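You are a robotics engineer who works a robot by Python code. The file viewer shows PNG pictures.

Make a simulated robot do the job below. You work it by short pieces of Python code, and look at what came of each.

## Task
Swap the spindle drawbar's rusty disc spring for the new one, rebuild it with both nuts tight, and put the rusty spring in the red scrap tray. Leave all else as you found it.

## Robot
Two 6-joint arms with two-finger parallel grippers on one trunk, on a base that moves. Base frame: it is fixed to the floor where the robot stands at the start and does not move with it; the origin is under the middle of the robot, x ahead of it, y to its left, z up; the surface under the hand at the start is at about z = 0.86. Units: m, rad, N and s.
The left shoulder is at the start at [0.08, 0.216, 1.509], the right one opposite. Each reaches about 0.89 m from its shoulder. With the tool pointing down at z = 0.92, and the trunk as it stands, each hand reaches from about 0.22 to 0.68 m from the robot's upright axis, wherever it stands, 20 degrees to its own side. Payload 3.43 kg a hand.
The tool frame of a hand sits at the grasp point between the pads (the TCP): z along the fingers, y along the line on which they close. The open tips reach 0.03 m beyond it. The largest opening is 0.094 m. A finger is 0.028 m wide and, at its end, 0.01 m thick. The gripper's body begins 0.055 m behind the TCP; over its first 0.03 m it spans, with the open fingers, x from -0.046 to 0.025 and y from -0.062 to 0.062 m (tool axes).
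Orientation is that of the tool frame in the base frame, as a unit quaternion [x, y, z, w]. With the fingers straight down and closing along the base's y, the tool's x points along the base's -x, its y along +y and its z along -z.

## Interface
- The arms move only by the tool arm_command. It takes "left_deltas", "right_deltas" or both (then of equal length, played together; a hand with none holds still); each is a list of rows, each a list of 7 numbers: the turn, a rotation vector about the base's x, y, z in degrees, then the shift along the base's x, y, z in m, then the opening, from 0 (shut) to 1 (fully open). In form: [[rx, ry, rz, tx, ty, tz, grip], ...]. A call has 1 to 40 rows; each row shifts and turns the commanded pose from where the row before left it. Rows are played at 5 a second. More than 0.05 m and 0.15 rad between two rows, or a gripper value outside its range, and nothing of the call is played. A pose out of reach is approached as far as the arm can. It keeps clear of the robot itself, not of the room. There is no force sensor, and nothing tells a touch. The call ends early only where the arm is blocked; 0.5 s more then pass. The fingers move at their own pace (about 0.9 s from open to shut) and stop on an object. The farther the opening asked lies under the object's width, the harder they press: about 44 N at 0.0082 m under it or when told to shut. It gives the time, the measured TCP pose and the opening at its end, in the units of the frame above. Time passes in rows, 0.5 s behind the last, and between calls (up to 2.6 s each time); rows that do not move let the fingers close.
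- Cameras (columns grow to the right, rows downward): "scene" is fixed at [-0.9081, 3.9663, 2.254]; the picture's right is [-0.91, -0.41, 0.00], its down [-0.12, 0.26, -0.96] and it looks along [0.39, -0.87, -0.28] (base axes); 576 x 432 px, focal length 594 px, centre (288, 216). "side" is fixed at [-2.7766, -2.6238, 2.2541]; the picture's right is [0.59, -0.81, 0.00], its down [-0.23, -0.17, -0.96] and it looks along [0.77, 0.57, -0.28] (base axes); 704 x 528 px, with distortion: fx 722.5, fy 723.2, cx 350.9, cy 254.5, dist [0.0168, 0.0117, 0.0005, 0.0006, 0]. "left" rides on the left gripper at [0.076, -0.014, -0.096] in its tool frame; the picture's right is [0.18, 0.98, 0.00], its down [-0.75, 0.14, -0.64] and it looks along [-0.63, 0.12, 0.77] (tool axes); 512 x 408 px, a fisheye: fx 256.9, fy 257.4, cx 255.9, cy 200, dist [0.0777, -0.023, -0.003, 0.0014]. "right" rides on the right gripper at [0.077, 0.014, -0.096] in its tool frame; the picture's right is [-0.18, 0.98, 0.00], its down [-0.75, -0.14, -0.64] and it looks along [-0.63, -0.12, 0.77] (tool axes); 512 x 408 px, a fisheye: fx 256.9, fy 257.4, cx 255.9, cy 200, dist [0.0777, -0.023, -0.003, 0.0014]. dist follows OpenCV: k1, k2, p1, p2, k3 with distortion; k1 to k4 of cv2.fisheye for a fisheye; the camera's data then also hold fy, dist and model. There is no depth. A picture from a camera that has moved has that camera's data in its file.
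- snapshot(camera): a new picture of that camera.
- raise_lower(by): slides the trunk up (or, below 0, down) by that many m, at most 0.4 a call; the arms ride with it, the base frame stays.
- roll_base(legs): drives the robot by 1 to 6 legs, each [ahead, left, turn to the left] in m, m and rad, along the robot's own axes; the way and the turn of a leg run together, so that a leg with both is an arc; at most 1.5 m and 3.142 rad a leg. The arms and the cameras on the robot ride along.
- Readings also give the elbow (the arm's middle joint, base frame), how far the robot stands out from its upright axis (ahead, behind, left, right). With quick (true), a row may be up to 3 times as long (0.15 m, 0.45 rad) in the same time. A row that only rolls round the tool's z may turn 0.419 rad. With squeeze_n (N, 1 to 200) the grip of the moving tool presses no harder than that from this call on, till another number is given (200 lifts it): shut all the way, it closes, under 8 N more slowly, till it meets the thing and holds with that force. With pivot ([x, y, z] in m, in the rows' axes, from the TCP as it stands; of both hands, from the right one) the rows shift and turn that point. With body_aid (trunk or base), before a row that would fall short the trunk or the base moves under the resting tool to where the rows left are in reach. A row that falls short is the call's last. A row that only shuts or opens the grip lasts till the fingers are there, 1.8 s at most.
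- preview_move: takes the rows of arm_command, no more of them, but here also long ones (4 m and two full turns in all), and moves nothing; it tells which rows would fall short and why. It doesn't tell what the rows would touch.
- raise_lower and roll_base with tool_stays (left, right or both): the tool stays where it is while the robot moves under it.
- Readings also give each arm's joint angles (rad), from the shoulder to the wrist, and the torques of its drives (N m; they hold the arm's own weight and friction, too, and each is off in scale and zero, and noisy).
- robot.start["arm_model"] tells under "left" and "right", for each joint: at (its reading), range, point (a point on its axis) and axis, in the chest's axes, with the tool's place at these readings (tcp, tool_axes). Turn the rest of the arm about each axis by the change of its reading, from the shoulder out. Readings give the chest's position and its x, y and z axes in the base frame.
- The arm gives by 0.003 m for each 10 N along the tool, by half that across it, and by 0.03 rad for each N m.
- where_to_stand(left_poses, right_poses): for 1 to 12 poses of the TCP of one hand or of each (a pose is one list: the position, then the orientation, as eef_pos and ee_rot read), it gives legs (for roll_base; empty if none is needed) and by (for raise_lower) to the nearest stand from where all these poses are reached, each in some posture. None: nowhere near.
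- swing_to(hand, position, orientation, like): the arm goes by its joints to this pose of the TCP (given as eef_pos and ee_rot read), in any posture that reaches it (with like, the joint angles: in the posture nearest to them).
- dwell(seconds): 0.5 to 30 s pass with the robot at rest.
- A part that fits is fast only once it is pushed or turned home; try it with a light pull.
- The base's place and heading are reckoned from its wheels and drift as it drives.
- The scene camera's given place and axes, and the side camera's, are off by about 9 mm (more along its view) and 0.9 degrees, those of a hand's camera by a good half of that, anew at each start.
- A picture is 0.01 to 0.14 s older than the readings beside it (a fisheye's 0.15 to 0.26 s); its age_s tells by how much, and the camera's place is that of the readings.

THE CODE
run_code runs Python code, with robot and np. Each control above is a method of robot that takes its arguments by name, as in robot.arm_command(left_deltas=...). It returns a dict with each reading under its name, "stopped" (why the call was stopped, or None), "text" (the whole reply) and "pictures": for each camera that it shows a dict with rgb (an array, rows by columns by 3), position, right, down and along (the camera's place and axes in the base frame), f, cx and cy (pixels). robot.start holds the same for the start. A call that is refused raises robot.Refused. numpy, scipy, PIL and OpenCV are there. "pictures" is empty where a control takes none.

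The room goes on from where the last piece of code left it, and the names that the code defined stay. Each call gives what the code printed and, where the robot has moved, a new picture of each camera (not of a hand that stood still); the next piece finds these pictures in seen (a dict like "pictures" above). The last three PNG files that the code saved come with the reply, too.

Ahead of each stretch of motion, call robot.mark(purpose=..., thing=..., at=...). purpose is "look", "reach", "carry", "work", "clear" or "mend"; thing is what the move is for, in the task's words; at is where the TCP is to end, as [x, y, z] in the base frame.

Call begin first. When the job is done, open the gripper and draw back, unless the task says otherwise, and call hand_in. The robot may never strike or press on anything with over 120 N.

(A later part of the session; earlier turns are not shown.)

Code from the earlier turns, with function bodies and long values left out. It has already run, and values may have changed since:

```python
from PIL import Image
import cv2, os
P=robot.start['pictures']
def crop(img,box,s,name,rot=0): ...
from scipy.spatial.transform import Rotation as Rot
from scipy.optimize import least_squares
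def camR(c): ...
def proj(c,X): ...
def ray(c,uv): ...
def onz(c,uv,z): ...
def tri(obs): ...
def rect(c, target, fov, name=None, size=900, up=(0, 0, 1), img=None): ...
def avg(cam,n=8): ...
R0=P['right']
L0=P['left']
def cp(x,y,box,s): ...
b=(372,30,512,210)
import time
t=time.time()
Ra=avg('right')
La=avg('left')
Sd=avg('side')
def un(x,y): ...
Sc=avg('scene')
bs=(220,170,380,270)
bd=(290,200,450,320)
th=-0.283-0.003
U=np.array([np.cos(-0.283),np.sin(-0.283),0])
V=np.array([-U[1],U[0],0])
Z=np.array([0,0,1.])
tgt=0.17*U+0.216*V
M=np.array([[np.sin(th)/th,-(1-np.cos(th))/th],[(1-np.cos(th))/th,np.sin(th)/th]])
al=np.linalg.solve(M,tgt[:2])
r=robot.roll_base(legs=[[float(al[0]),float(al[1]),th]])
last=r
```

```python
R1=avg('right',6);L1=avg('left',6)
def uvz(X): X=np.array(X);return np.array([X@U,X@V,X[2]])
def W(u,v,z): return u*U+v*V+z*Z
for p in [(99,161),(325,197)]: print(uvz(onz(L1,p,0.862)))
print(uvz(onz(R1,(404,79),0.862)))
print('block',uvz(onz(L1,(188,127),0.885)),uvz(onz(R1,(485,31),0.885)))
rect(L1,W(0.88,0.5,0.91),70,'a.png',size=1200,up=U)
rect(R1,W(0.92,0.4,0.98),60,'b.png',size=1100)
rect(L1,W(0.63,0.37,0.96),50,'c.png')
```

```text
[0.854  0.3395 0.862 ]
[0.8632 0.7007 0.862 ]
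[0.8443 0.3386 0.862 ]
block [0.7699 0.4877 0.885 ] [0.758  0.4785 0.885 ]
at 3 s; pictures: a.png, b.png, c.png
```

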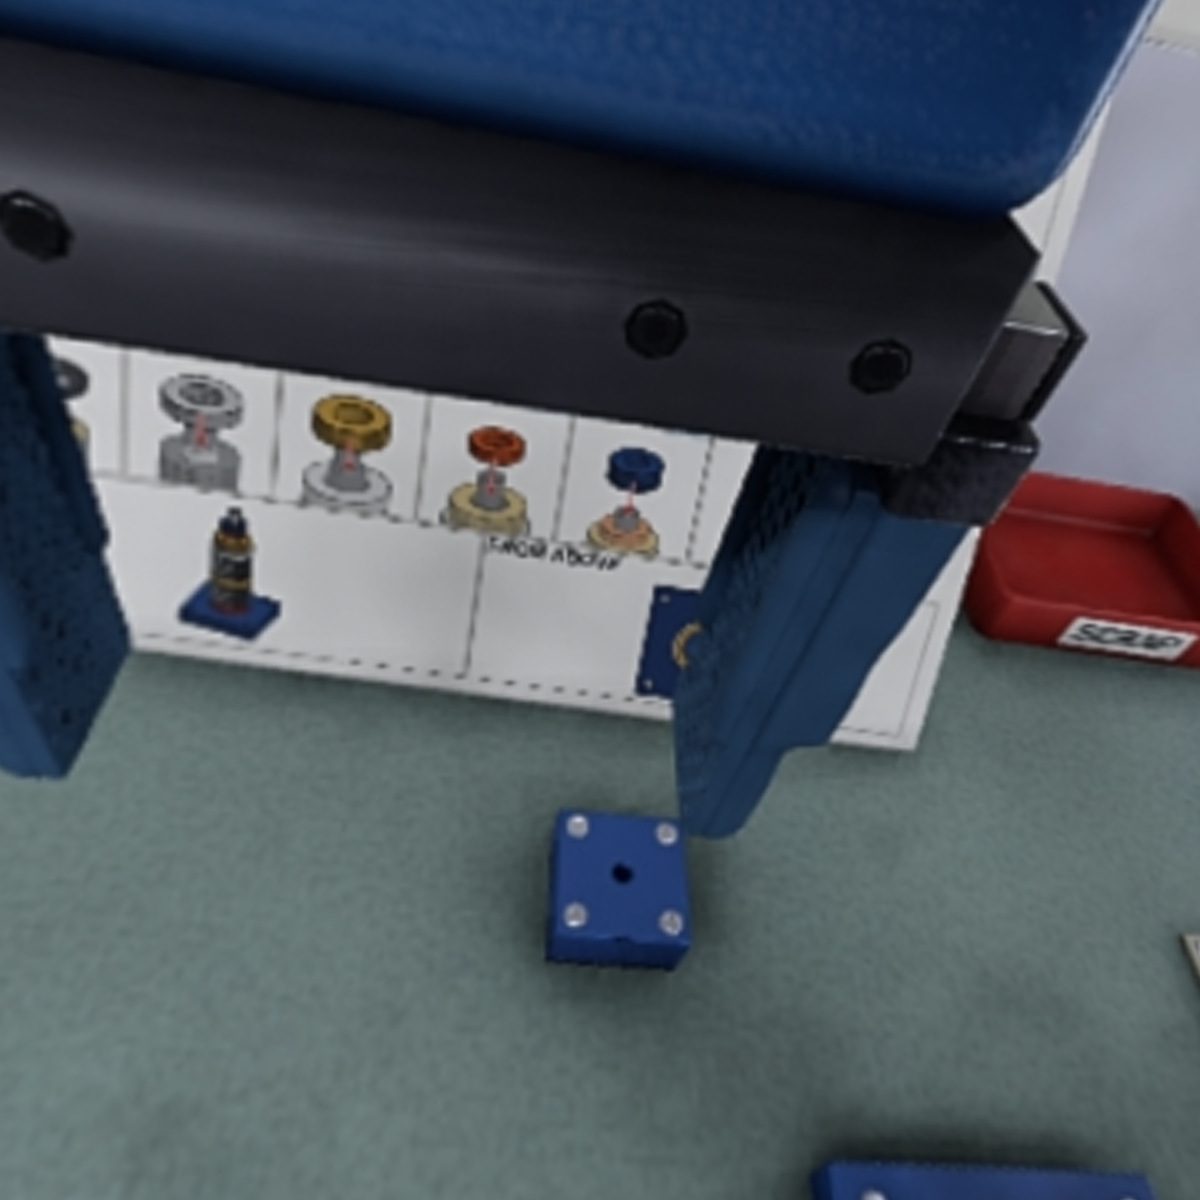

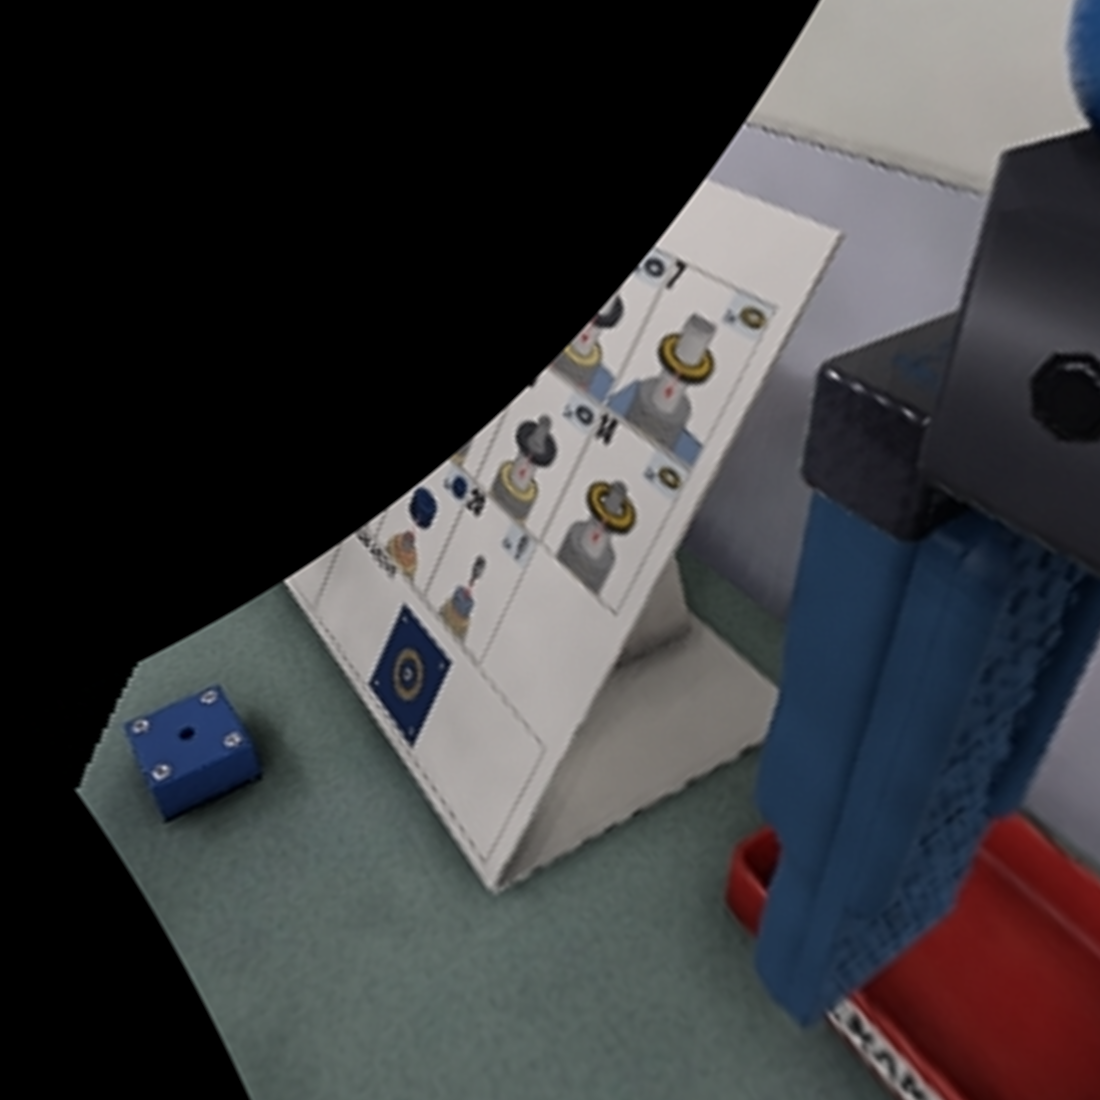

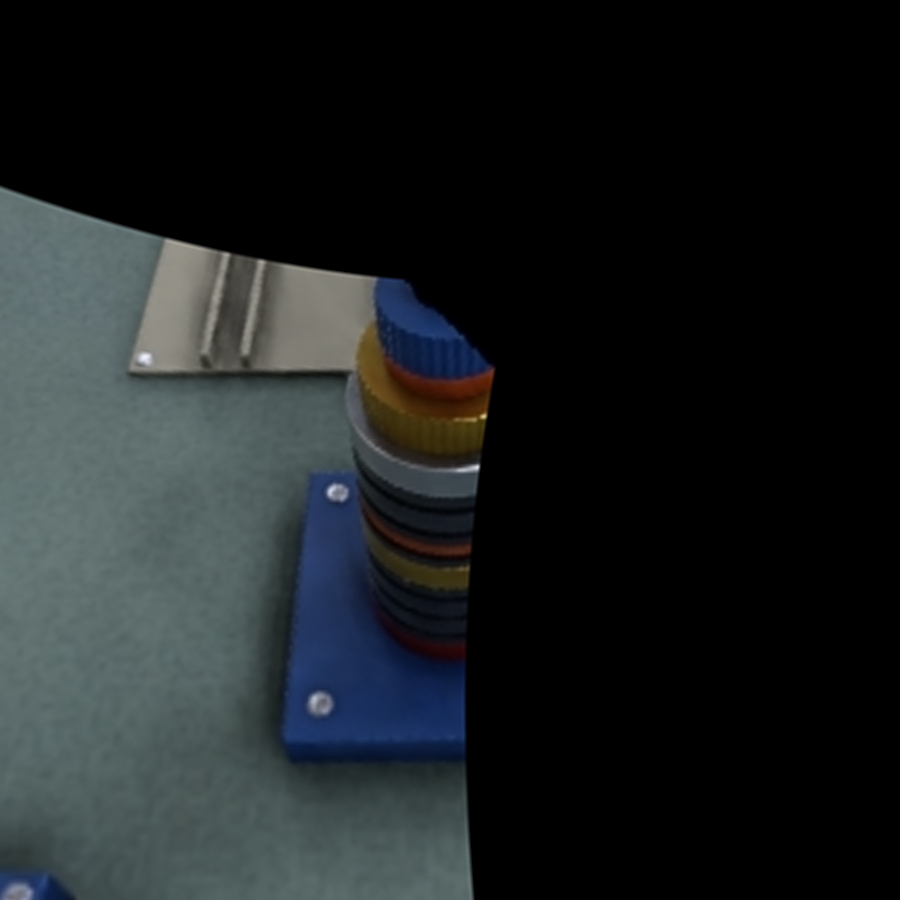

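```python
from scipy.interpolate import PchipInterpolator
HD=-0.283
Rdown=Rot.from_matrix(np.diag([-1.,1,-1]))
def ori(phi,t=0): return Rot.from_euler('z',np.radians(phi)+HD)*Rot.from_euler('y',-np.radians(t))*Rdown
def phit(R):
    M=R.as_matrix();y=M[:,1];phi=np.arctan2(y[1],y[0])-np.pi/2
    f=np.array([np.cos(phi),np.sin(phi),0]);t=np.arctan2(M[:,2]@f,-M[2,2])
    return np.degrees(phi-HD),np.degrees(t),np.degrees(np.arcsin(y[2]))
AM=robot.start['arm_model']
def fk(h,q,rd=None):
    rd=rd or last;m=AM[h];T=np.eye(4)
    for i in range(7):
        a=np.array(m['axis'][i]);
        if not a.any(): continue
        R=Rot.from_rotvec(a/np.linalg.norm(a)*(q[i]-m['at'][i])).as_matrix();p=np.array(m['point'][i])
        Ti=np.eye(4);Ti[:3,:3]=R;Ti[:3,3]=p-R@p;T=T@Ti
    C=np.array(rd['chest axes']).T
    return np.array(rd['chest position'])+C@(T[:3,:3]@np.array(m['tcp'])+T[:3,3]),C@T[:3,:3]@np.array(m['tool_axes']).T
def ik(h,p,R,q0=None):
    q0=np.array(last[h+'_joint angles'] if q0 is None else q0,float)
    def f(q):
        P_,M=fk(h,q);return np.r_[P_-p,0.2*Rot.from_matrix(M@R.as_matrix().T).as_rotvec(),1e-4*(q-q0)]
    s=least_squares(f,q0);return s.x,np.linalg.norm(s.fun[:6])
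# commanded state: u,v,z,phi,tilt,grip
CMD={};CP={}
def sync(h,rd=None):
    rd=rd or last;R=Rot.from_quat(rd[h+'_ee_rot']);p=np.array(rd[h+'_eef_pos']);ph,t,_=phit(R)
    g=CMD[h][5] if h in CMD else 1.
    if h in CMD: ph+=360*np.round((CMD[h][3]-ph)/360)
    CMD[h]=np.r_[uvz(p),ph,t,g];CP[h]=(p,R)
sync('left');sync('right');print(CMD)
def path(h,wps,vmax=0.035,wmax=7.5,rollmax=20,n=None,ease=True):
    K=np.array([CMD[h]]+[list(w) for w in wps],float);d=np.diff(K,axis=0)
    pure=np.abs(K[:,4]).max()<1 and np.linalg.norm(d[:,:2],axis=1).max()<0.002
    seg=np.maximum.reduce([np.linalg.norm(d[:,:3],axis=1)/vmax,np.hypot(d[:,3],d[:,4])/(rollmax if pure else wmax),np.full(len(d),0.3)])
    s=np.r_[0,np.cumsum(seg)];f=PchipInterpolator(s,K)
    N=n or int(np.ceil(s[-1]*(1.15 if ease else 1)))
    while True:
        x=np.arange(N+1)/N
        if ease: x=x-0.5*np.sin(2*np.pi*x)/(2*np.pi)*0.6
        S=f(x*s[-1]);dd=np.diff(S,axis=0)
        if np.linalg.norm(dd[:,:3],axis=1).max()<0.048 and np.hypot(dd[:,3],dd[:,4]).max()<(23 if pure else 8.4): return S[1:]
        N+=1
def rows(h,S):
    p,R=CP[h];out=[]
    for s in S:
        p2=W(*s[:3]);R2=ori(s[3],s[4])
        out.append([*map(float,np.degrees((R2*R.inv()).as_rotvec())),*map(float,p2-p),float(np.clip(s[5],0,1))]);p,R=p2,R2
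    return out
def show(r,hs=('left','right')):
    for h in hs:
        m=uvz(r[h+'_eef_pos'])
        print(h,'uvz',m,'err mm',np.round(1000*(m-CMD[h][:3]),1),'phi,t,roll',np.round(phit(Rot.from_quat(r[h+'_ee_rot'])),1),'w',r[h+'_width'],'\n   q',r[h+'_joint angles'],'tq',r[h+'_joint torques'])
    print('t',r['clock'],'stopped',r['stopped'],'chest',r['chest position'])
LOG=[]
def play(L=None,R=None,preview=False,**kw):
    global last
    D={h:np.array(S) for h,S in (('left',L),('right',R)) if S is not None}
    N=max(len(S) for S in D.values())
    for h in D: D[h]=np.vstack([D[h]]+[D[h][-1:]]*(N-len(D[h])))
    a={h+'_deltas':rows(h,S) for h,S in D.items()}
    if preview:
        print(N,'rows',robot.preview_move(**a)['text']);return
    last=robot.arm_command(**a,**kw)
    for h,S in D.items(): CMD[h]=S[-1].copy();CP[h]=(W(*S[-1][:3]),ori(S[-1][3],S[-1][4]))
    LOG.append({k:v for k,v in last.items() if k!='pictures'})
    show(last,D.keys())
    if last['stopped']: print(last['text'])
    return last
def mark(p,t,s): robot.mark(purpose=p,thing=t,at=[float(x) for x in W(*s[:3])])
for n,p in dict(a=(128,42),b=(66,43)).items(): print(n,uvz(onz(L1,p,0.877)))
print(uvz([0.700,0.180,0]))
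AX=np.array([0.627,0.370])
def az(phi): return np.array([np.cos(np.radians(phi)),np.sin(np.radians(phi))])
pre=[*(AX-0.085*az(-50)),1.055,-50,70,0.6]
SL=path('left',[[0.585,0.52,1.07,-30,40,0.75],pre])
play(L=SL,preview=True)
q=None
for s in SL[::2]:
    q,e=ik('left',W(*s[:3]),ori(s[3],s[4]),q);print(s,q,round(e,4))
```

```text
{'left': array([ 0.7059,  0.5611,  1.0773, -0.467 ,  0.    ,  1.    ]), 'right': array([ 0.8012,  0.1117,  1.1507, -0.467 ,  0.1134,  1.    ])}
a [0.674 0.409 0.877]
b [0.6736 0.3217 0.877 ]
[0.6219 0.3683 0.    ]
14 rows left hand would fall short: row 10, 11, 12, 13, 14 (row 10: the arm would meet the robot's body; short by 0.007 m and 0.052 rad; the last pose is in reach with the trunk moved by -0.15 m; with body_aid the robot looks for a place from which the rows are in reach)
[ 0.6903  0.5607  1.0772 -3.1406  3.4366  0.9761] [ 0.3126  0.3096 -0.      1.7231  0.0225 -1.9757 -0.3498] 0.0
[ 0.6567  0.5565  1.0765 -9.2416 11.4165  0.9225] [ 0.364   0.1576  0.      1.9211  0.1033 -1.9027 -0.4749] 0.0
[  0.62     0.5459   1.0746 -17.0315  21.8841   0.8559] [ 0.4535 -0.0177  0.      2.0906  0.2602 -1.7775 -0.651 ] 0.0
[  0.5913   0.5285   1.0715 -26.0685  34.4175   0.7814] [ 0.5817 -0.17    0.      2.1637  0.5066 -1.6429 -0.9001] 0.0
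[  0.5802   0.5062   1.0676 -34.8986  47.0903   0.7117] [ 0.6844 -0.2423  0.      2.119   0.7792 -1.5787 -1.1561] 0.0
[  0.5748   0.4761   1.0622 -42.1667  57.9225   0.6567] [ 0.7135 -0.2787  0.      2.035   0.9977 -1.5608 -1.3457] 0.0
[  0.5726   0.448    1.0573 -47.6509  66.3355   0.6167] [ 0.6952 -0.2907  0.      1.9458  1.1548 -1.5568 -1.4733] 0.0
at 3 s; pictures: scene, side
```

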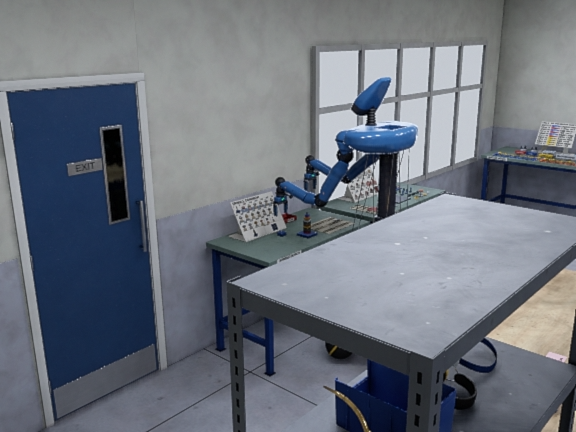

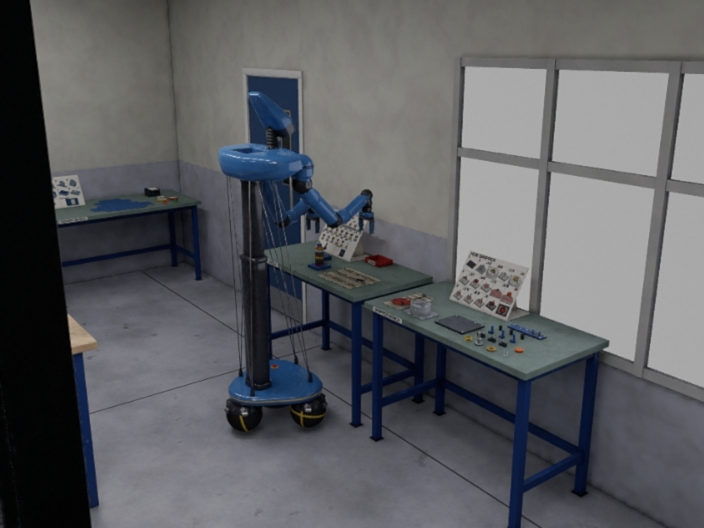

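```python
for ph in (-50,-65,-80,-95):
  for t in (45,55,70):
    o=[]
    for s in ([*(AX-0.085*az(ph)),1.055],[*AX,1.045],[*AX,1.10],[*(AX-0.12*az(ph+30)),1.05],[*(AX-0.12*az(ph-30)),1.05]):
        q,e=ik('left',W(*s),ori(ph,t),[0.7,-0.2,0,2,1,-1.5,-1.3]);o.append(np.round(q[[1,5]],2))
    print(ph,t,*o)
```

```text
-50 45 [-0.26 -1.62] [-0.18 -1.42] [-0.15 -1.56] [-0.45 -1.59] [-0.11 -1.69]
-50 55 [-0.29 -1.58] [-0.22 -1.32] [-0.2  -1.44] [-0.46 -1.58] [-0.12 -1.65]
-50 70 [-0.29 -1.56] [-0.24 -1.24] [-0.25 -1.31] [-0.45 -1.62] [-0.12 -1.62]
-65 45 [-0.1  -1.82] [-0.09 -1.61] [-0.05 -1.74] [-0.26 -1.86] [ 0.07 -1.83]
-65 55 [-0.1 -1.8] [-0.1  -1.56] [-0.08 -1.66] [-0.26 -1.86] [ 0.07 -1.8 ]
-65 70 [-0.09 -1.79] [-0.11 -1.53] [-0.11 -1.59] [-0.24 -1.89] [ 0.08 -1.79]
-80 45 [ 0.06 -1.97] [ 0.02 -1.79] [ 0.05 -1.91] [-0.08 -2.05] [ 0.23 -1.93]
-80 55 [ 0.07 -1.97] [ 0.02 -1.77] [ 0.04 -1.86] [-0.06 -2.06] [ 0.25 -1.92]
-80 70 [ 0.1  -1.97] [ 0.03 -1.76] [ 0.03 -1.82] [-0.03 -2.08] [ 0.29 -1.92]
-95 45 [ 0.21 -2.09] [ 0.12 -1.95] [ 0.15 -2.06] [ 0.1  -2.18] [ 0.39 -2.  ]
-95 55 [ 0.24 -2.09] [ 0.13 -1.95] [ 0.15 -2.04] [ 0.13 -2.2 ] [ 0.43 -2.01]
-95 70 [ 0.29 -2.11] [ 0.17 -1.96] [ 0.16 -2.02] [ 0.18 -2.23] [ 0.51 -2.02]
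at 3 s; pictures: none, as the robot has not moved
```

```python
pre=[*(AX-0.085*az(-65)),1.055,-65,70,0.6]
SL=path('left',[[0.625,0.53,1.07,-36,40,0.75],pre])
a=robot.preview_move(left_deltas=rows('left',SL))['text'];print(a)
if 'short' not in a or 'no row' in a.lower():
    mark('reach','pin on top of the drawbar',pre)
    play(L=SL)
    L2=avg('left',6)
    rect(L2,W(*AX,1.0),60,'a.png',size=1200)
```

```text
every row is in reach
left uvz [0.59   0.4444 1.0554] err mm [-1.1 -2.6  0.4] phi,t,roll [-64.9  70.    0. ] w 0.0621 
   q [0.649, -0.098, 0.0, 1.728, 1.225, -1.782, -1.585] tq [-0.98, 6.81, 0.51, 6.16, 1.03, 0.01, 0.05]
t 6.9 stopped None chest [0.2221, 0.1562, 1.5079]
at 7 s; pictures: scene, left, side, a.png
```

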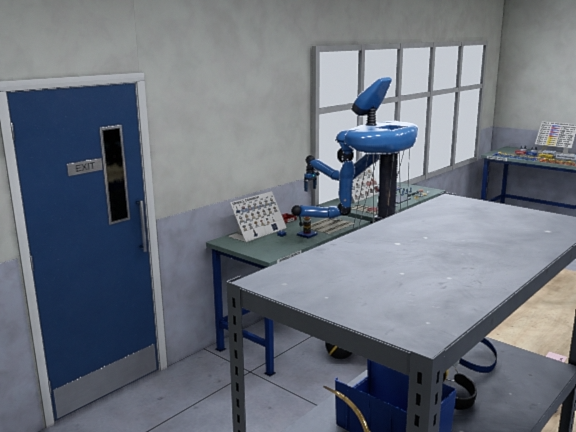

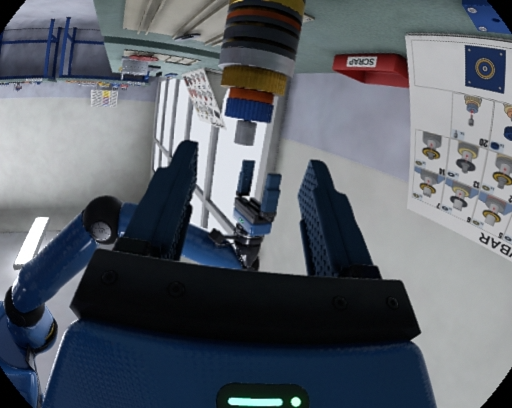

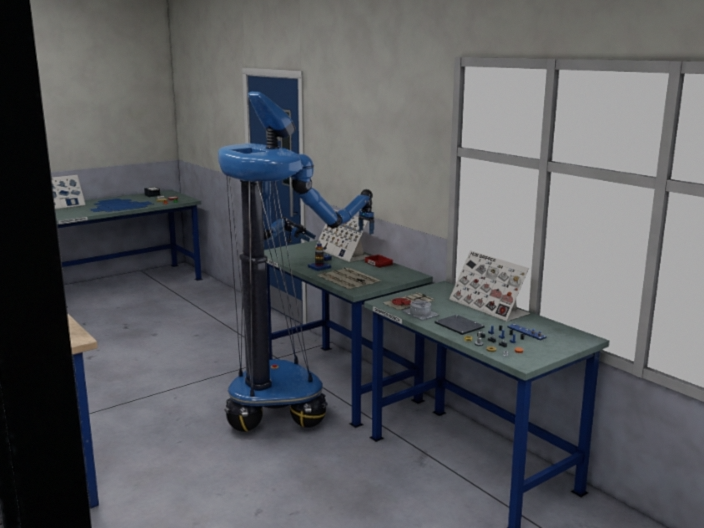

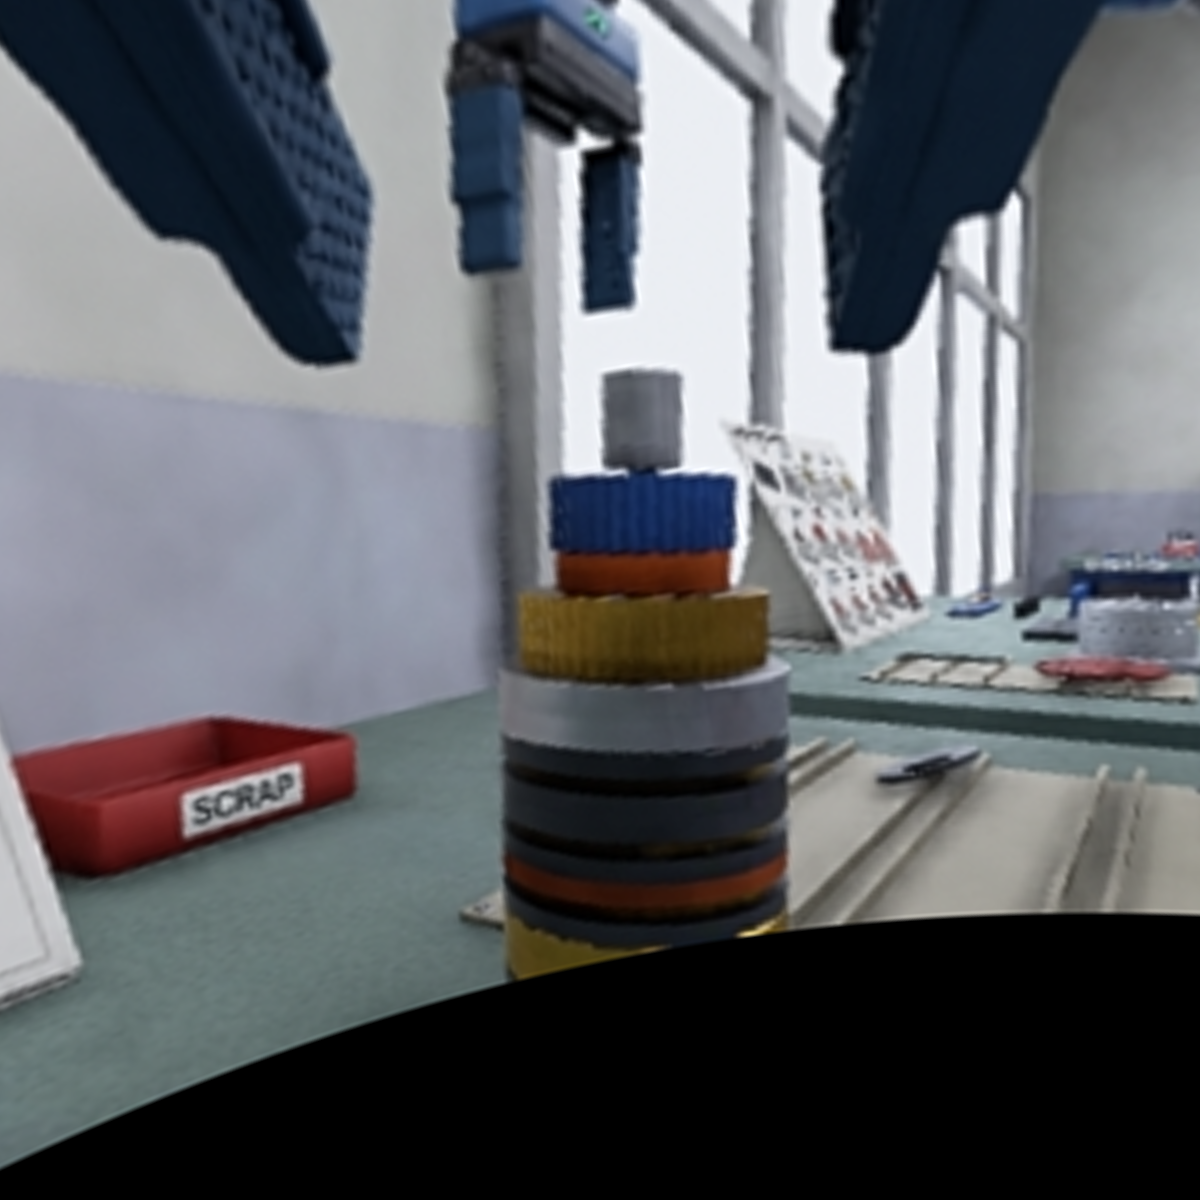

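```python
from PIL import ImageDraw
show(last)
def toolpose(rd,h): return np.array(rd[h+'_eef_pos']),Rot.from_quat(rd[h+'_ee_rot']).as_matrix()
rdL2=LOG[-1]
def gam(im,g=0.6): return (255*(im/255.)**g).astype(np.uint8)
def zoom(c,box,s,name,pts=None,g=1,grid=10,lines=None):
    im=Image.fromarray(gam(c['rgb'],g)).crop(box);im=im.resize((im.width*s,im.height*s),Image.BICUBIC);d=ImageDraw.Draw(im)
    T=lambda p:((p[0]-box[0]+.5)*s-.5,(p[1]-box[1]+.5)*s-.5)
    if grid:
        for x in range(-(-box[0]//grid)*grid,box[2],grid): X=T((x,0))[0];d.line([X,0,X,8],fill='yellow');d.text((X+2,8),str(x),fill='yellow')
        for y in range(-(-box[1]//grid)*grid,box[3],grid): Y=T((0,y))[1];d.line([0,Y,8,Y],fill='yellow');d.text((10,Y-4),str(y),fill='yellow')
    if pts is not None:
        for p in pts: x,y=T(p);d.ellipse([x-2,y-2,x+2,y+2],fill=(0,255,0))
    if lines is not None:
        for l in lines: d.line([T(p) for p in l],fill=(0,255,0))
    if name: im.save(name)
    return im
p,M=toolpose(rdL2,'left');w=0.0621
pts=[p+M@np.array([x,y*w/2,z]) for x in(-.014,.014) for y in(-1,1) for z in (0.03,0.0,-0.03)]
zoom(L2,(140,110,370,280),6,'a.png',proj(L2,pts),g=0.5)
rect(L2,W(*AX,0.995),34,'b.png',size=1200,img=gam(L2['rgb'],0.7))
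rect(L2,W(0.651,-0.04,0.875),10,'c.png',size=800,img=gam(L2['rgb'],0.8))
print(M.T@(L2['position']-p),camR(L2)@M)
```

```text
left uvz [0.59   0.4444 1.0554] err mm [-1.1 -2.6  0.4] phi,t,roll [-64.9  70.    0. ] w 0.0621 
   q [0.649, -0.098, 0.0, 1.728, 1.225, -1.782, -1.585] tq [-0.98, 6.81, 0.51, 6.16, 1.03, 0.01, 0.05]
right uvz [0.8002 0.1115 1.1501] err mm [-1.  -0.2 -0.6] phi,t,roll [-0.5  0.1  0. ] w 0.0941 
   q [-0.215, 0.695, 0.0, 1.318, 0.0, -2.011, 0.215] tq [-0.34, 19.22, -1.41, 7.31, -0.01, 0.05, -0.19]
t 6.9 stopped None chest [0.2221, 0.1562, 1.5079]
[ 0.0763 -0.0134 -0.0964] [[ 0.1866  0.9824  0.0006]
 [-0.7528  0.1434 -0.6425]
 [-0.6311  0.1194  0.7663]]
at 7 s; pictures: a.png, b.png, c.png
```

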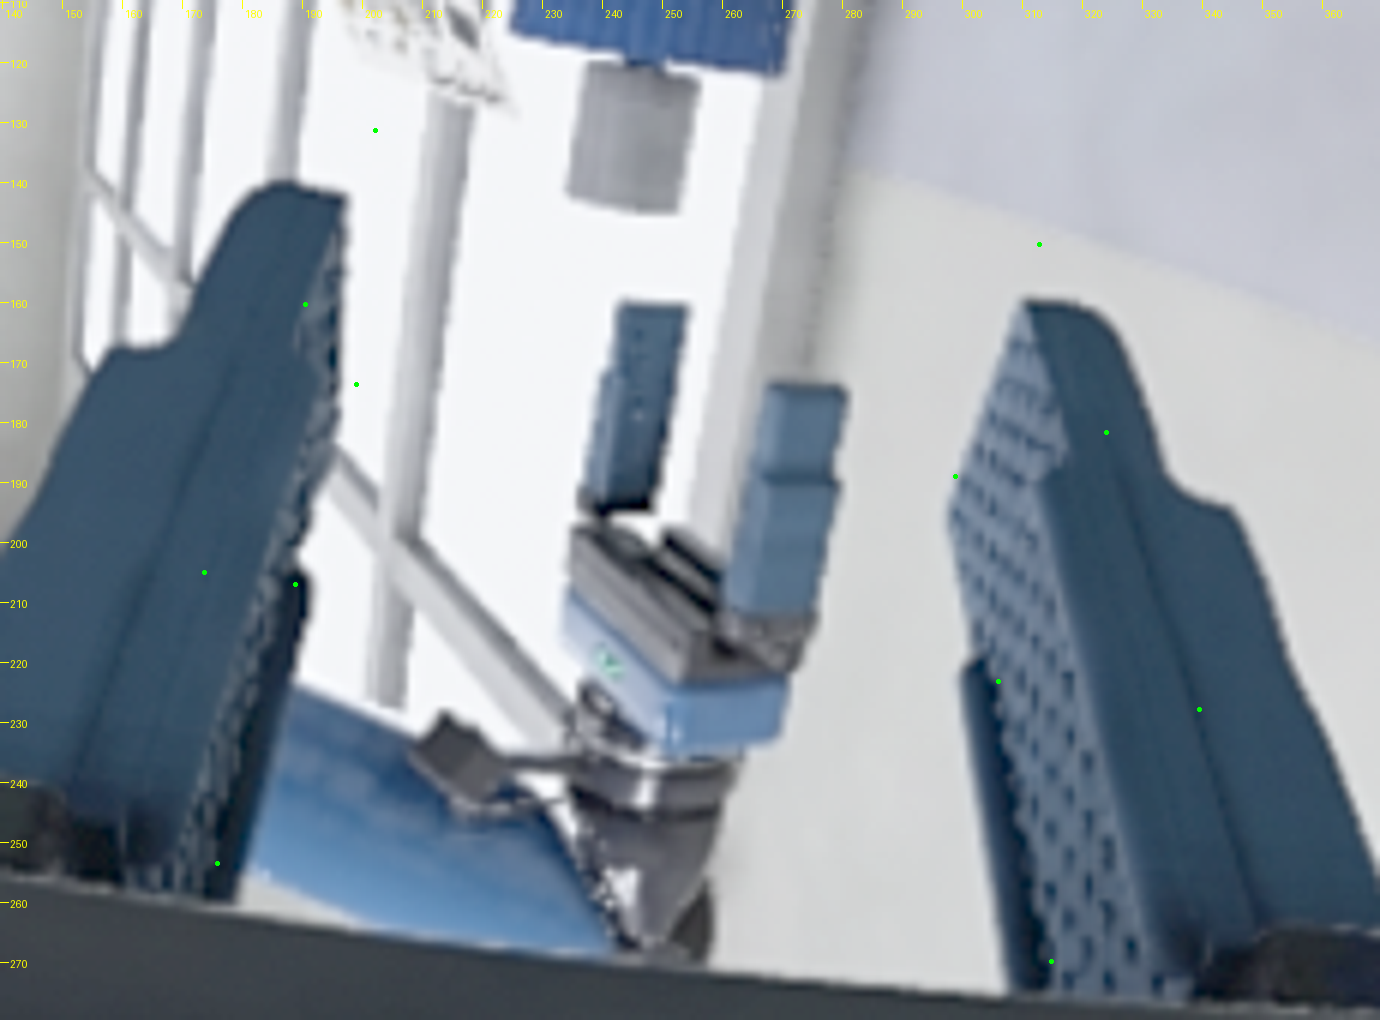

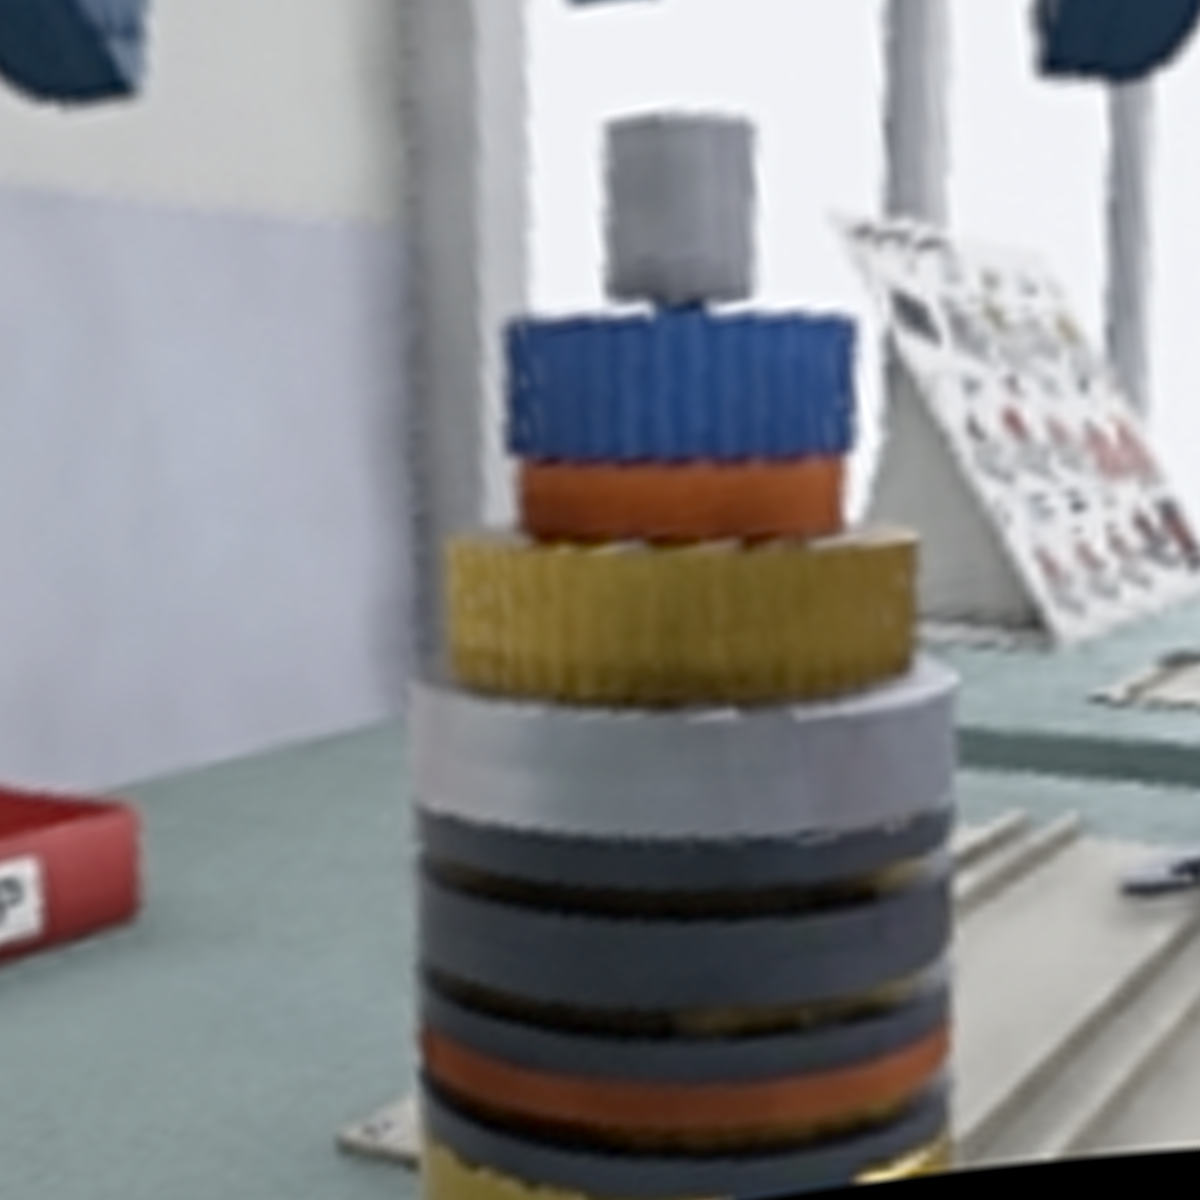

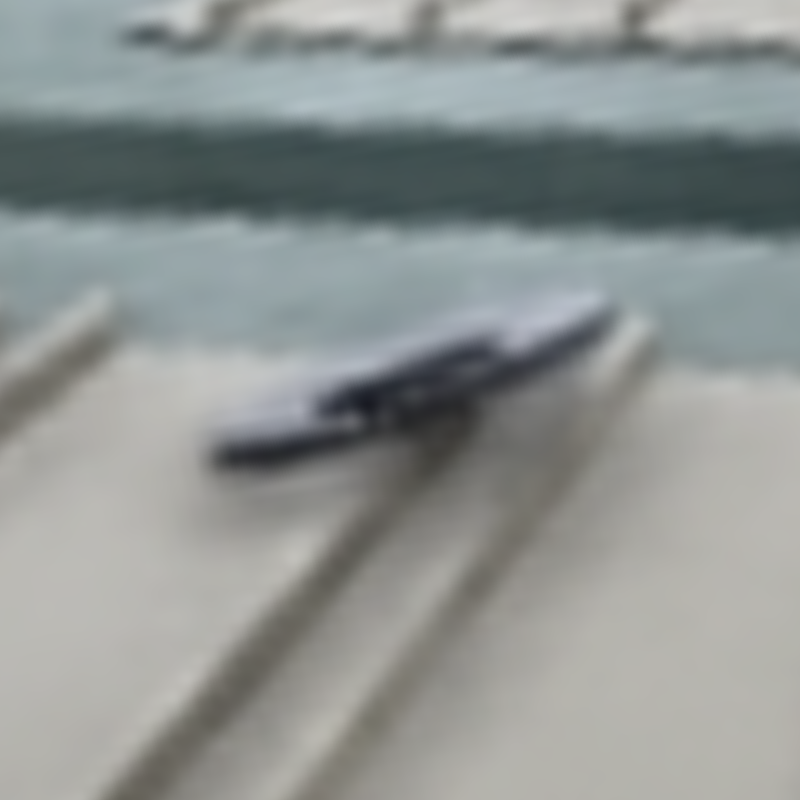

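```python
def sheet(items,name,half=14,s=10,g=0.7,cols=4):
    ims=[]
    for c,p,lab in items:
        x,y=int(round(p[0])),int(round(p[1]))
        im=zoom(c,(x-half,y-half,x+half,y+half),s,None,[p],g=g,grid=5);ImageDraw.Draw(im).text((40,im.height-14),lab,fill='red');ims.append(im)
    w=ims[0].width;rws=-(-len(ims)//cols);S=Image.new('RGB',(cols*(w+4),rws*(w+4)))
    for i,im in enumerate(ims): S.paste(im,((i%cols)*(w+4),(i//cols)*(w+4)))
    S.save(name)
def blob(c,p,r=4):
    x,y=int(round(p[0])),int(round(p[1]));y0=max(y-r-1,0);x0=max(x-r-1,0)
    a=c['rgb'][y0:y+r+2,x0:x+r+2,0].astype(float);bg=np.median(np.r_[a[0],a[-1],a[:,0],a[:,-1]])
    wt=np.clip((a-bg)/(0.5*(a.max()-bg))-0.3,0,0.7);Y,X=np.mgrid[:a.shape[0],:a.shape[1]]
    wt*=np.hypot(X+x0-p[0],Y+y0-p[1])<=r+.5
    return np.array([(wt*X).sum()/wt.sum()+x0,(wt*Y).sum()/wt.sum()+y0])
zoom(L1,(0,0,240,200),5,'a.png',g=0.7)
zoom(L2,(322,0,512,160),7,'b.png',g=0.7)
zoom(R1,(282,0,512,160),6,'c.png',g=0.7)
```

```text
at 7 s; pictures: a.png, b.png, c.png
```

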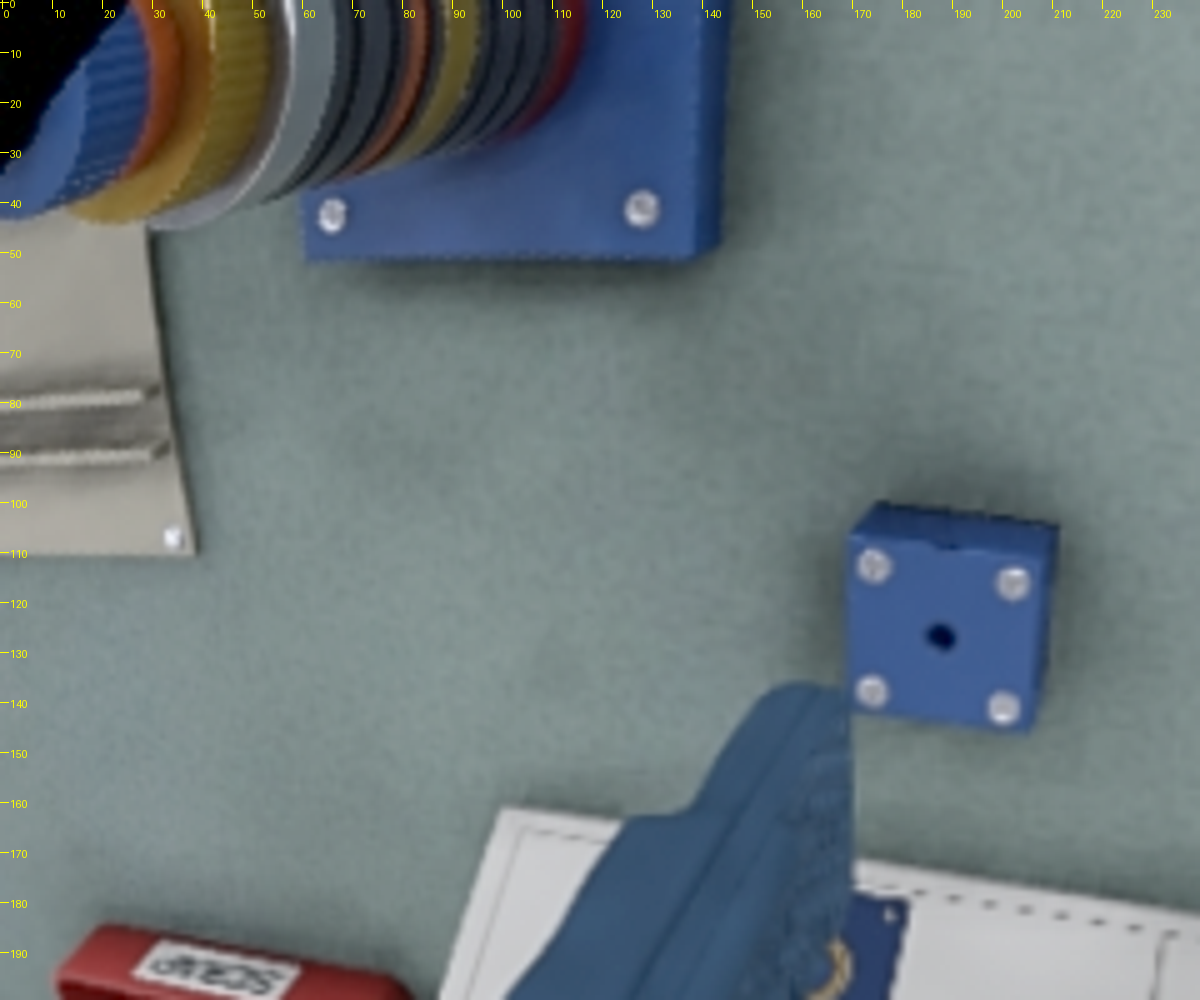

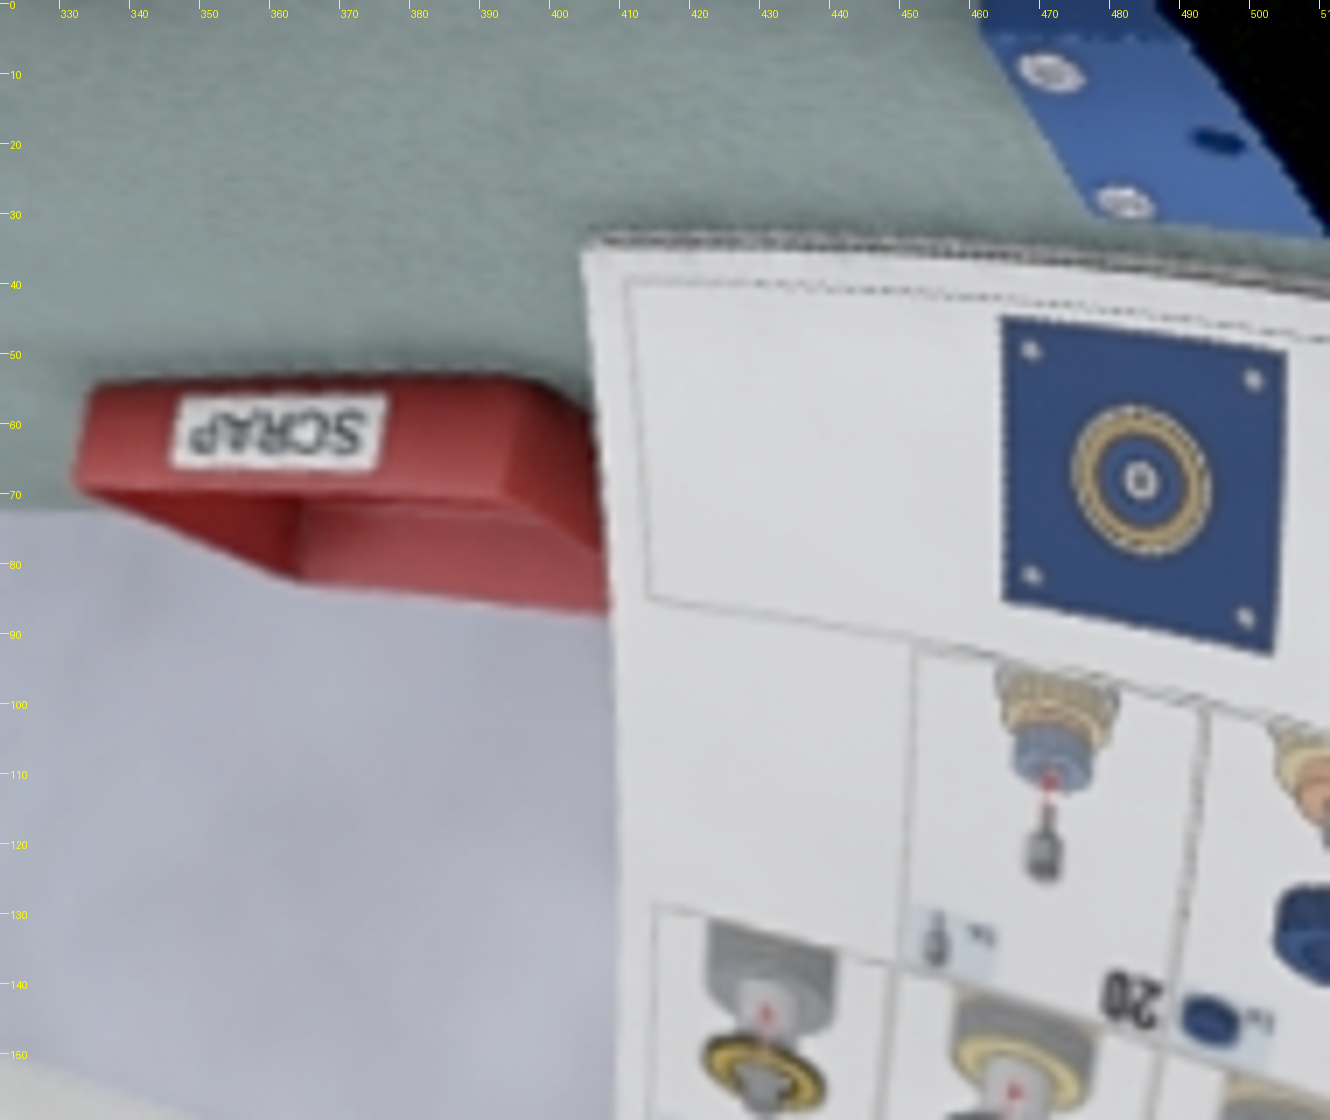

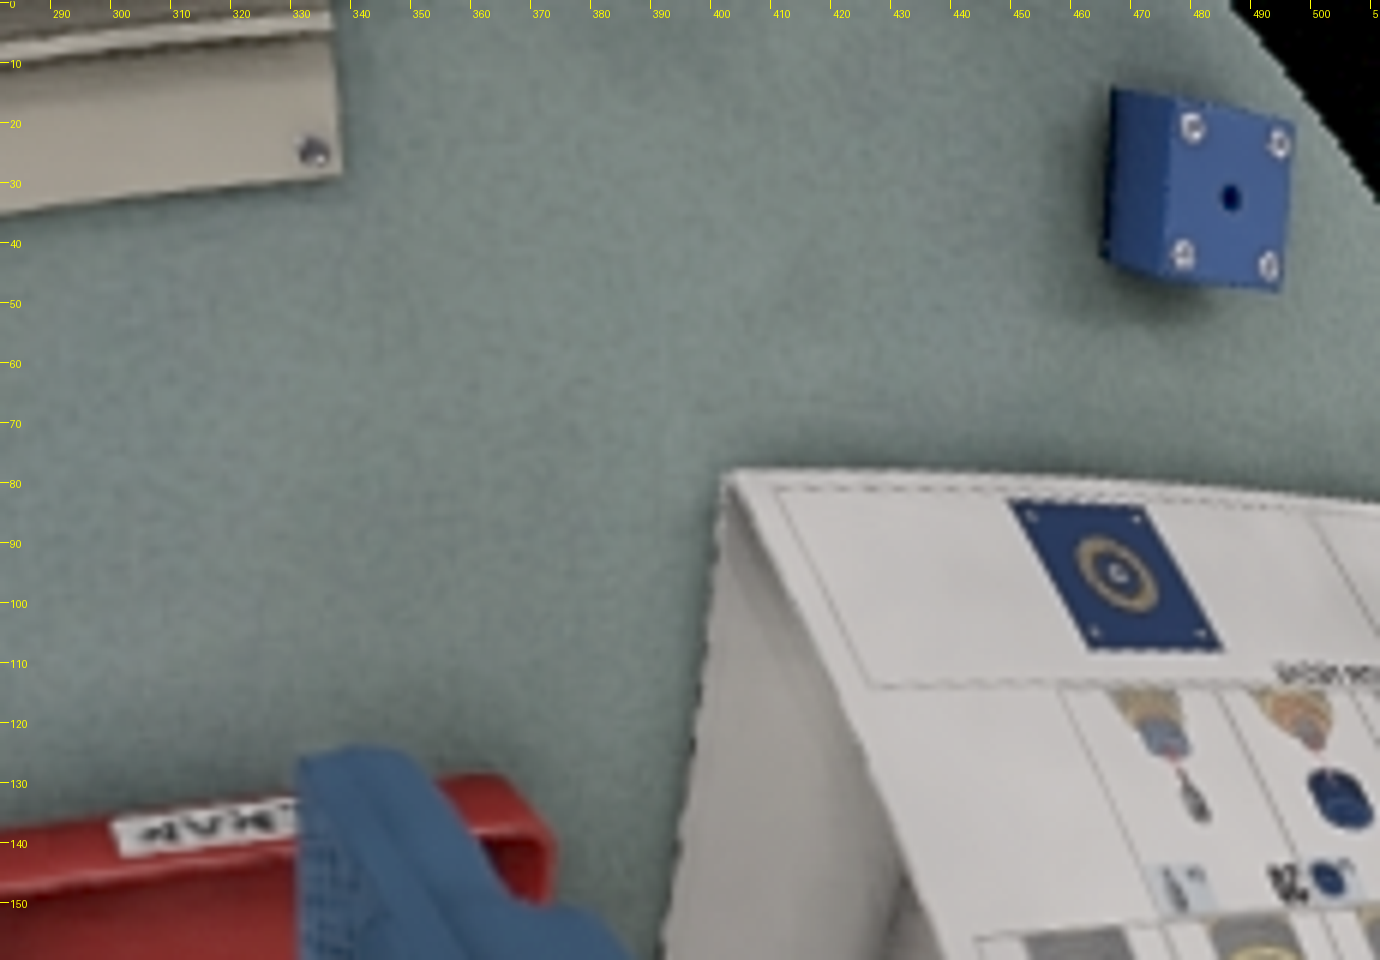

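```python
sheet([(L1,(170,138),'L1 a'),(L1,(336,164),'L1 b'),(L1,(321,198),'L1 b far'),(L1,(170,175),'L1 a far'),
(R1,(331,126),'R1 b'),(R1,(152,158),'R1 a'),(R1,(170,195),'R1 a far'),(R1,(331,165),'R1 b far'),
(L2,(197,142),'L2 a'),(L2,(310,160),'L2 b'),(L2,(297.5,194),'L2 b far'),(L2,(262,168),'L2 right tips')],'a.png',half=15,s=11,g=0.55)
sheet([(R1,(118,73),'mFR'),(Ra,un(915,672),'mFR'),(Ra,un(349,993),'mNL'),(La,un(1129,779),'mNL'),(La,un(1127,497),'mFL'),(La,un(1021,635),'pNR'),(La,un(812,369),'bNL'),(La,un(857,383),'bNR'),(Ra,cp(768,705,b,6),'pin'),(L2,(243,143.5),'pin'),(L2,(300,20),'mFL'),(Ra,cp(410,581,b,6),'pFL')],'b.png',half=15,s=11)
```

```text
at 7 s; pictures: a.png, b.png
```

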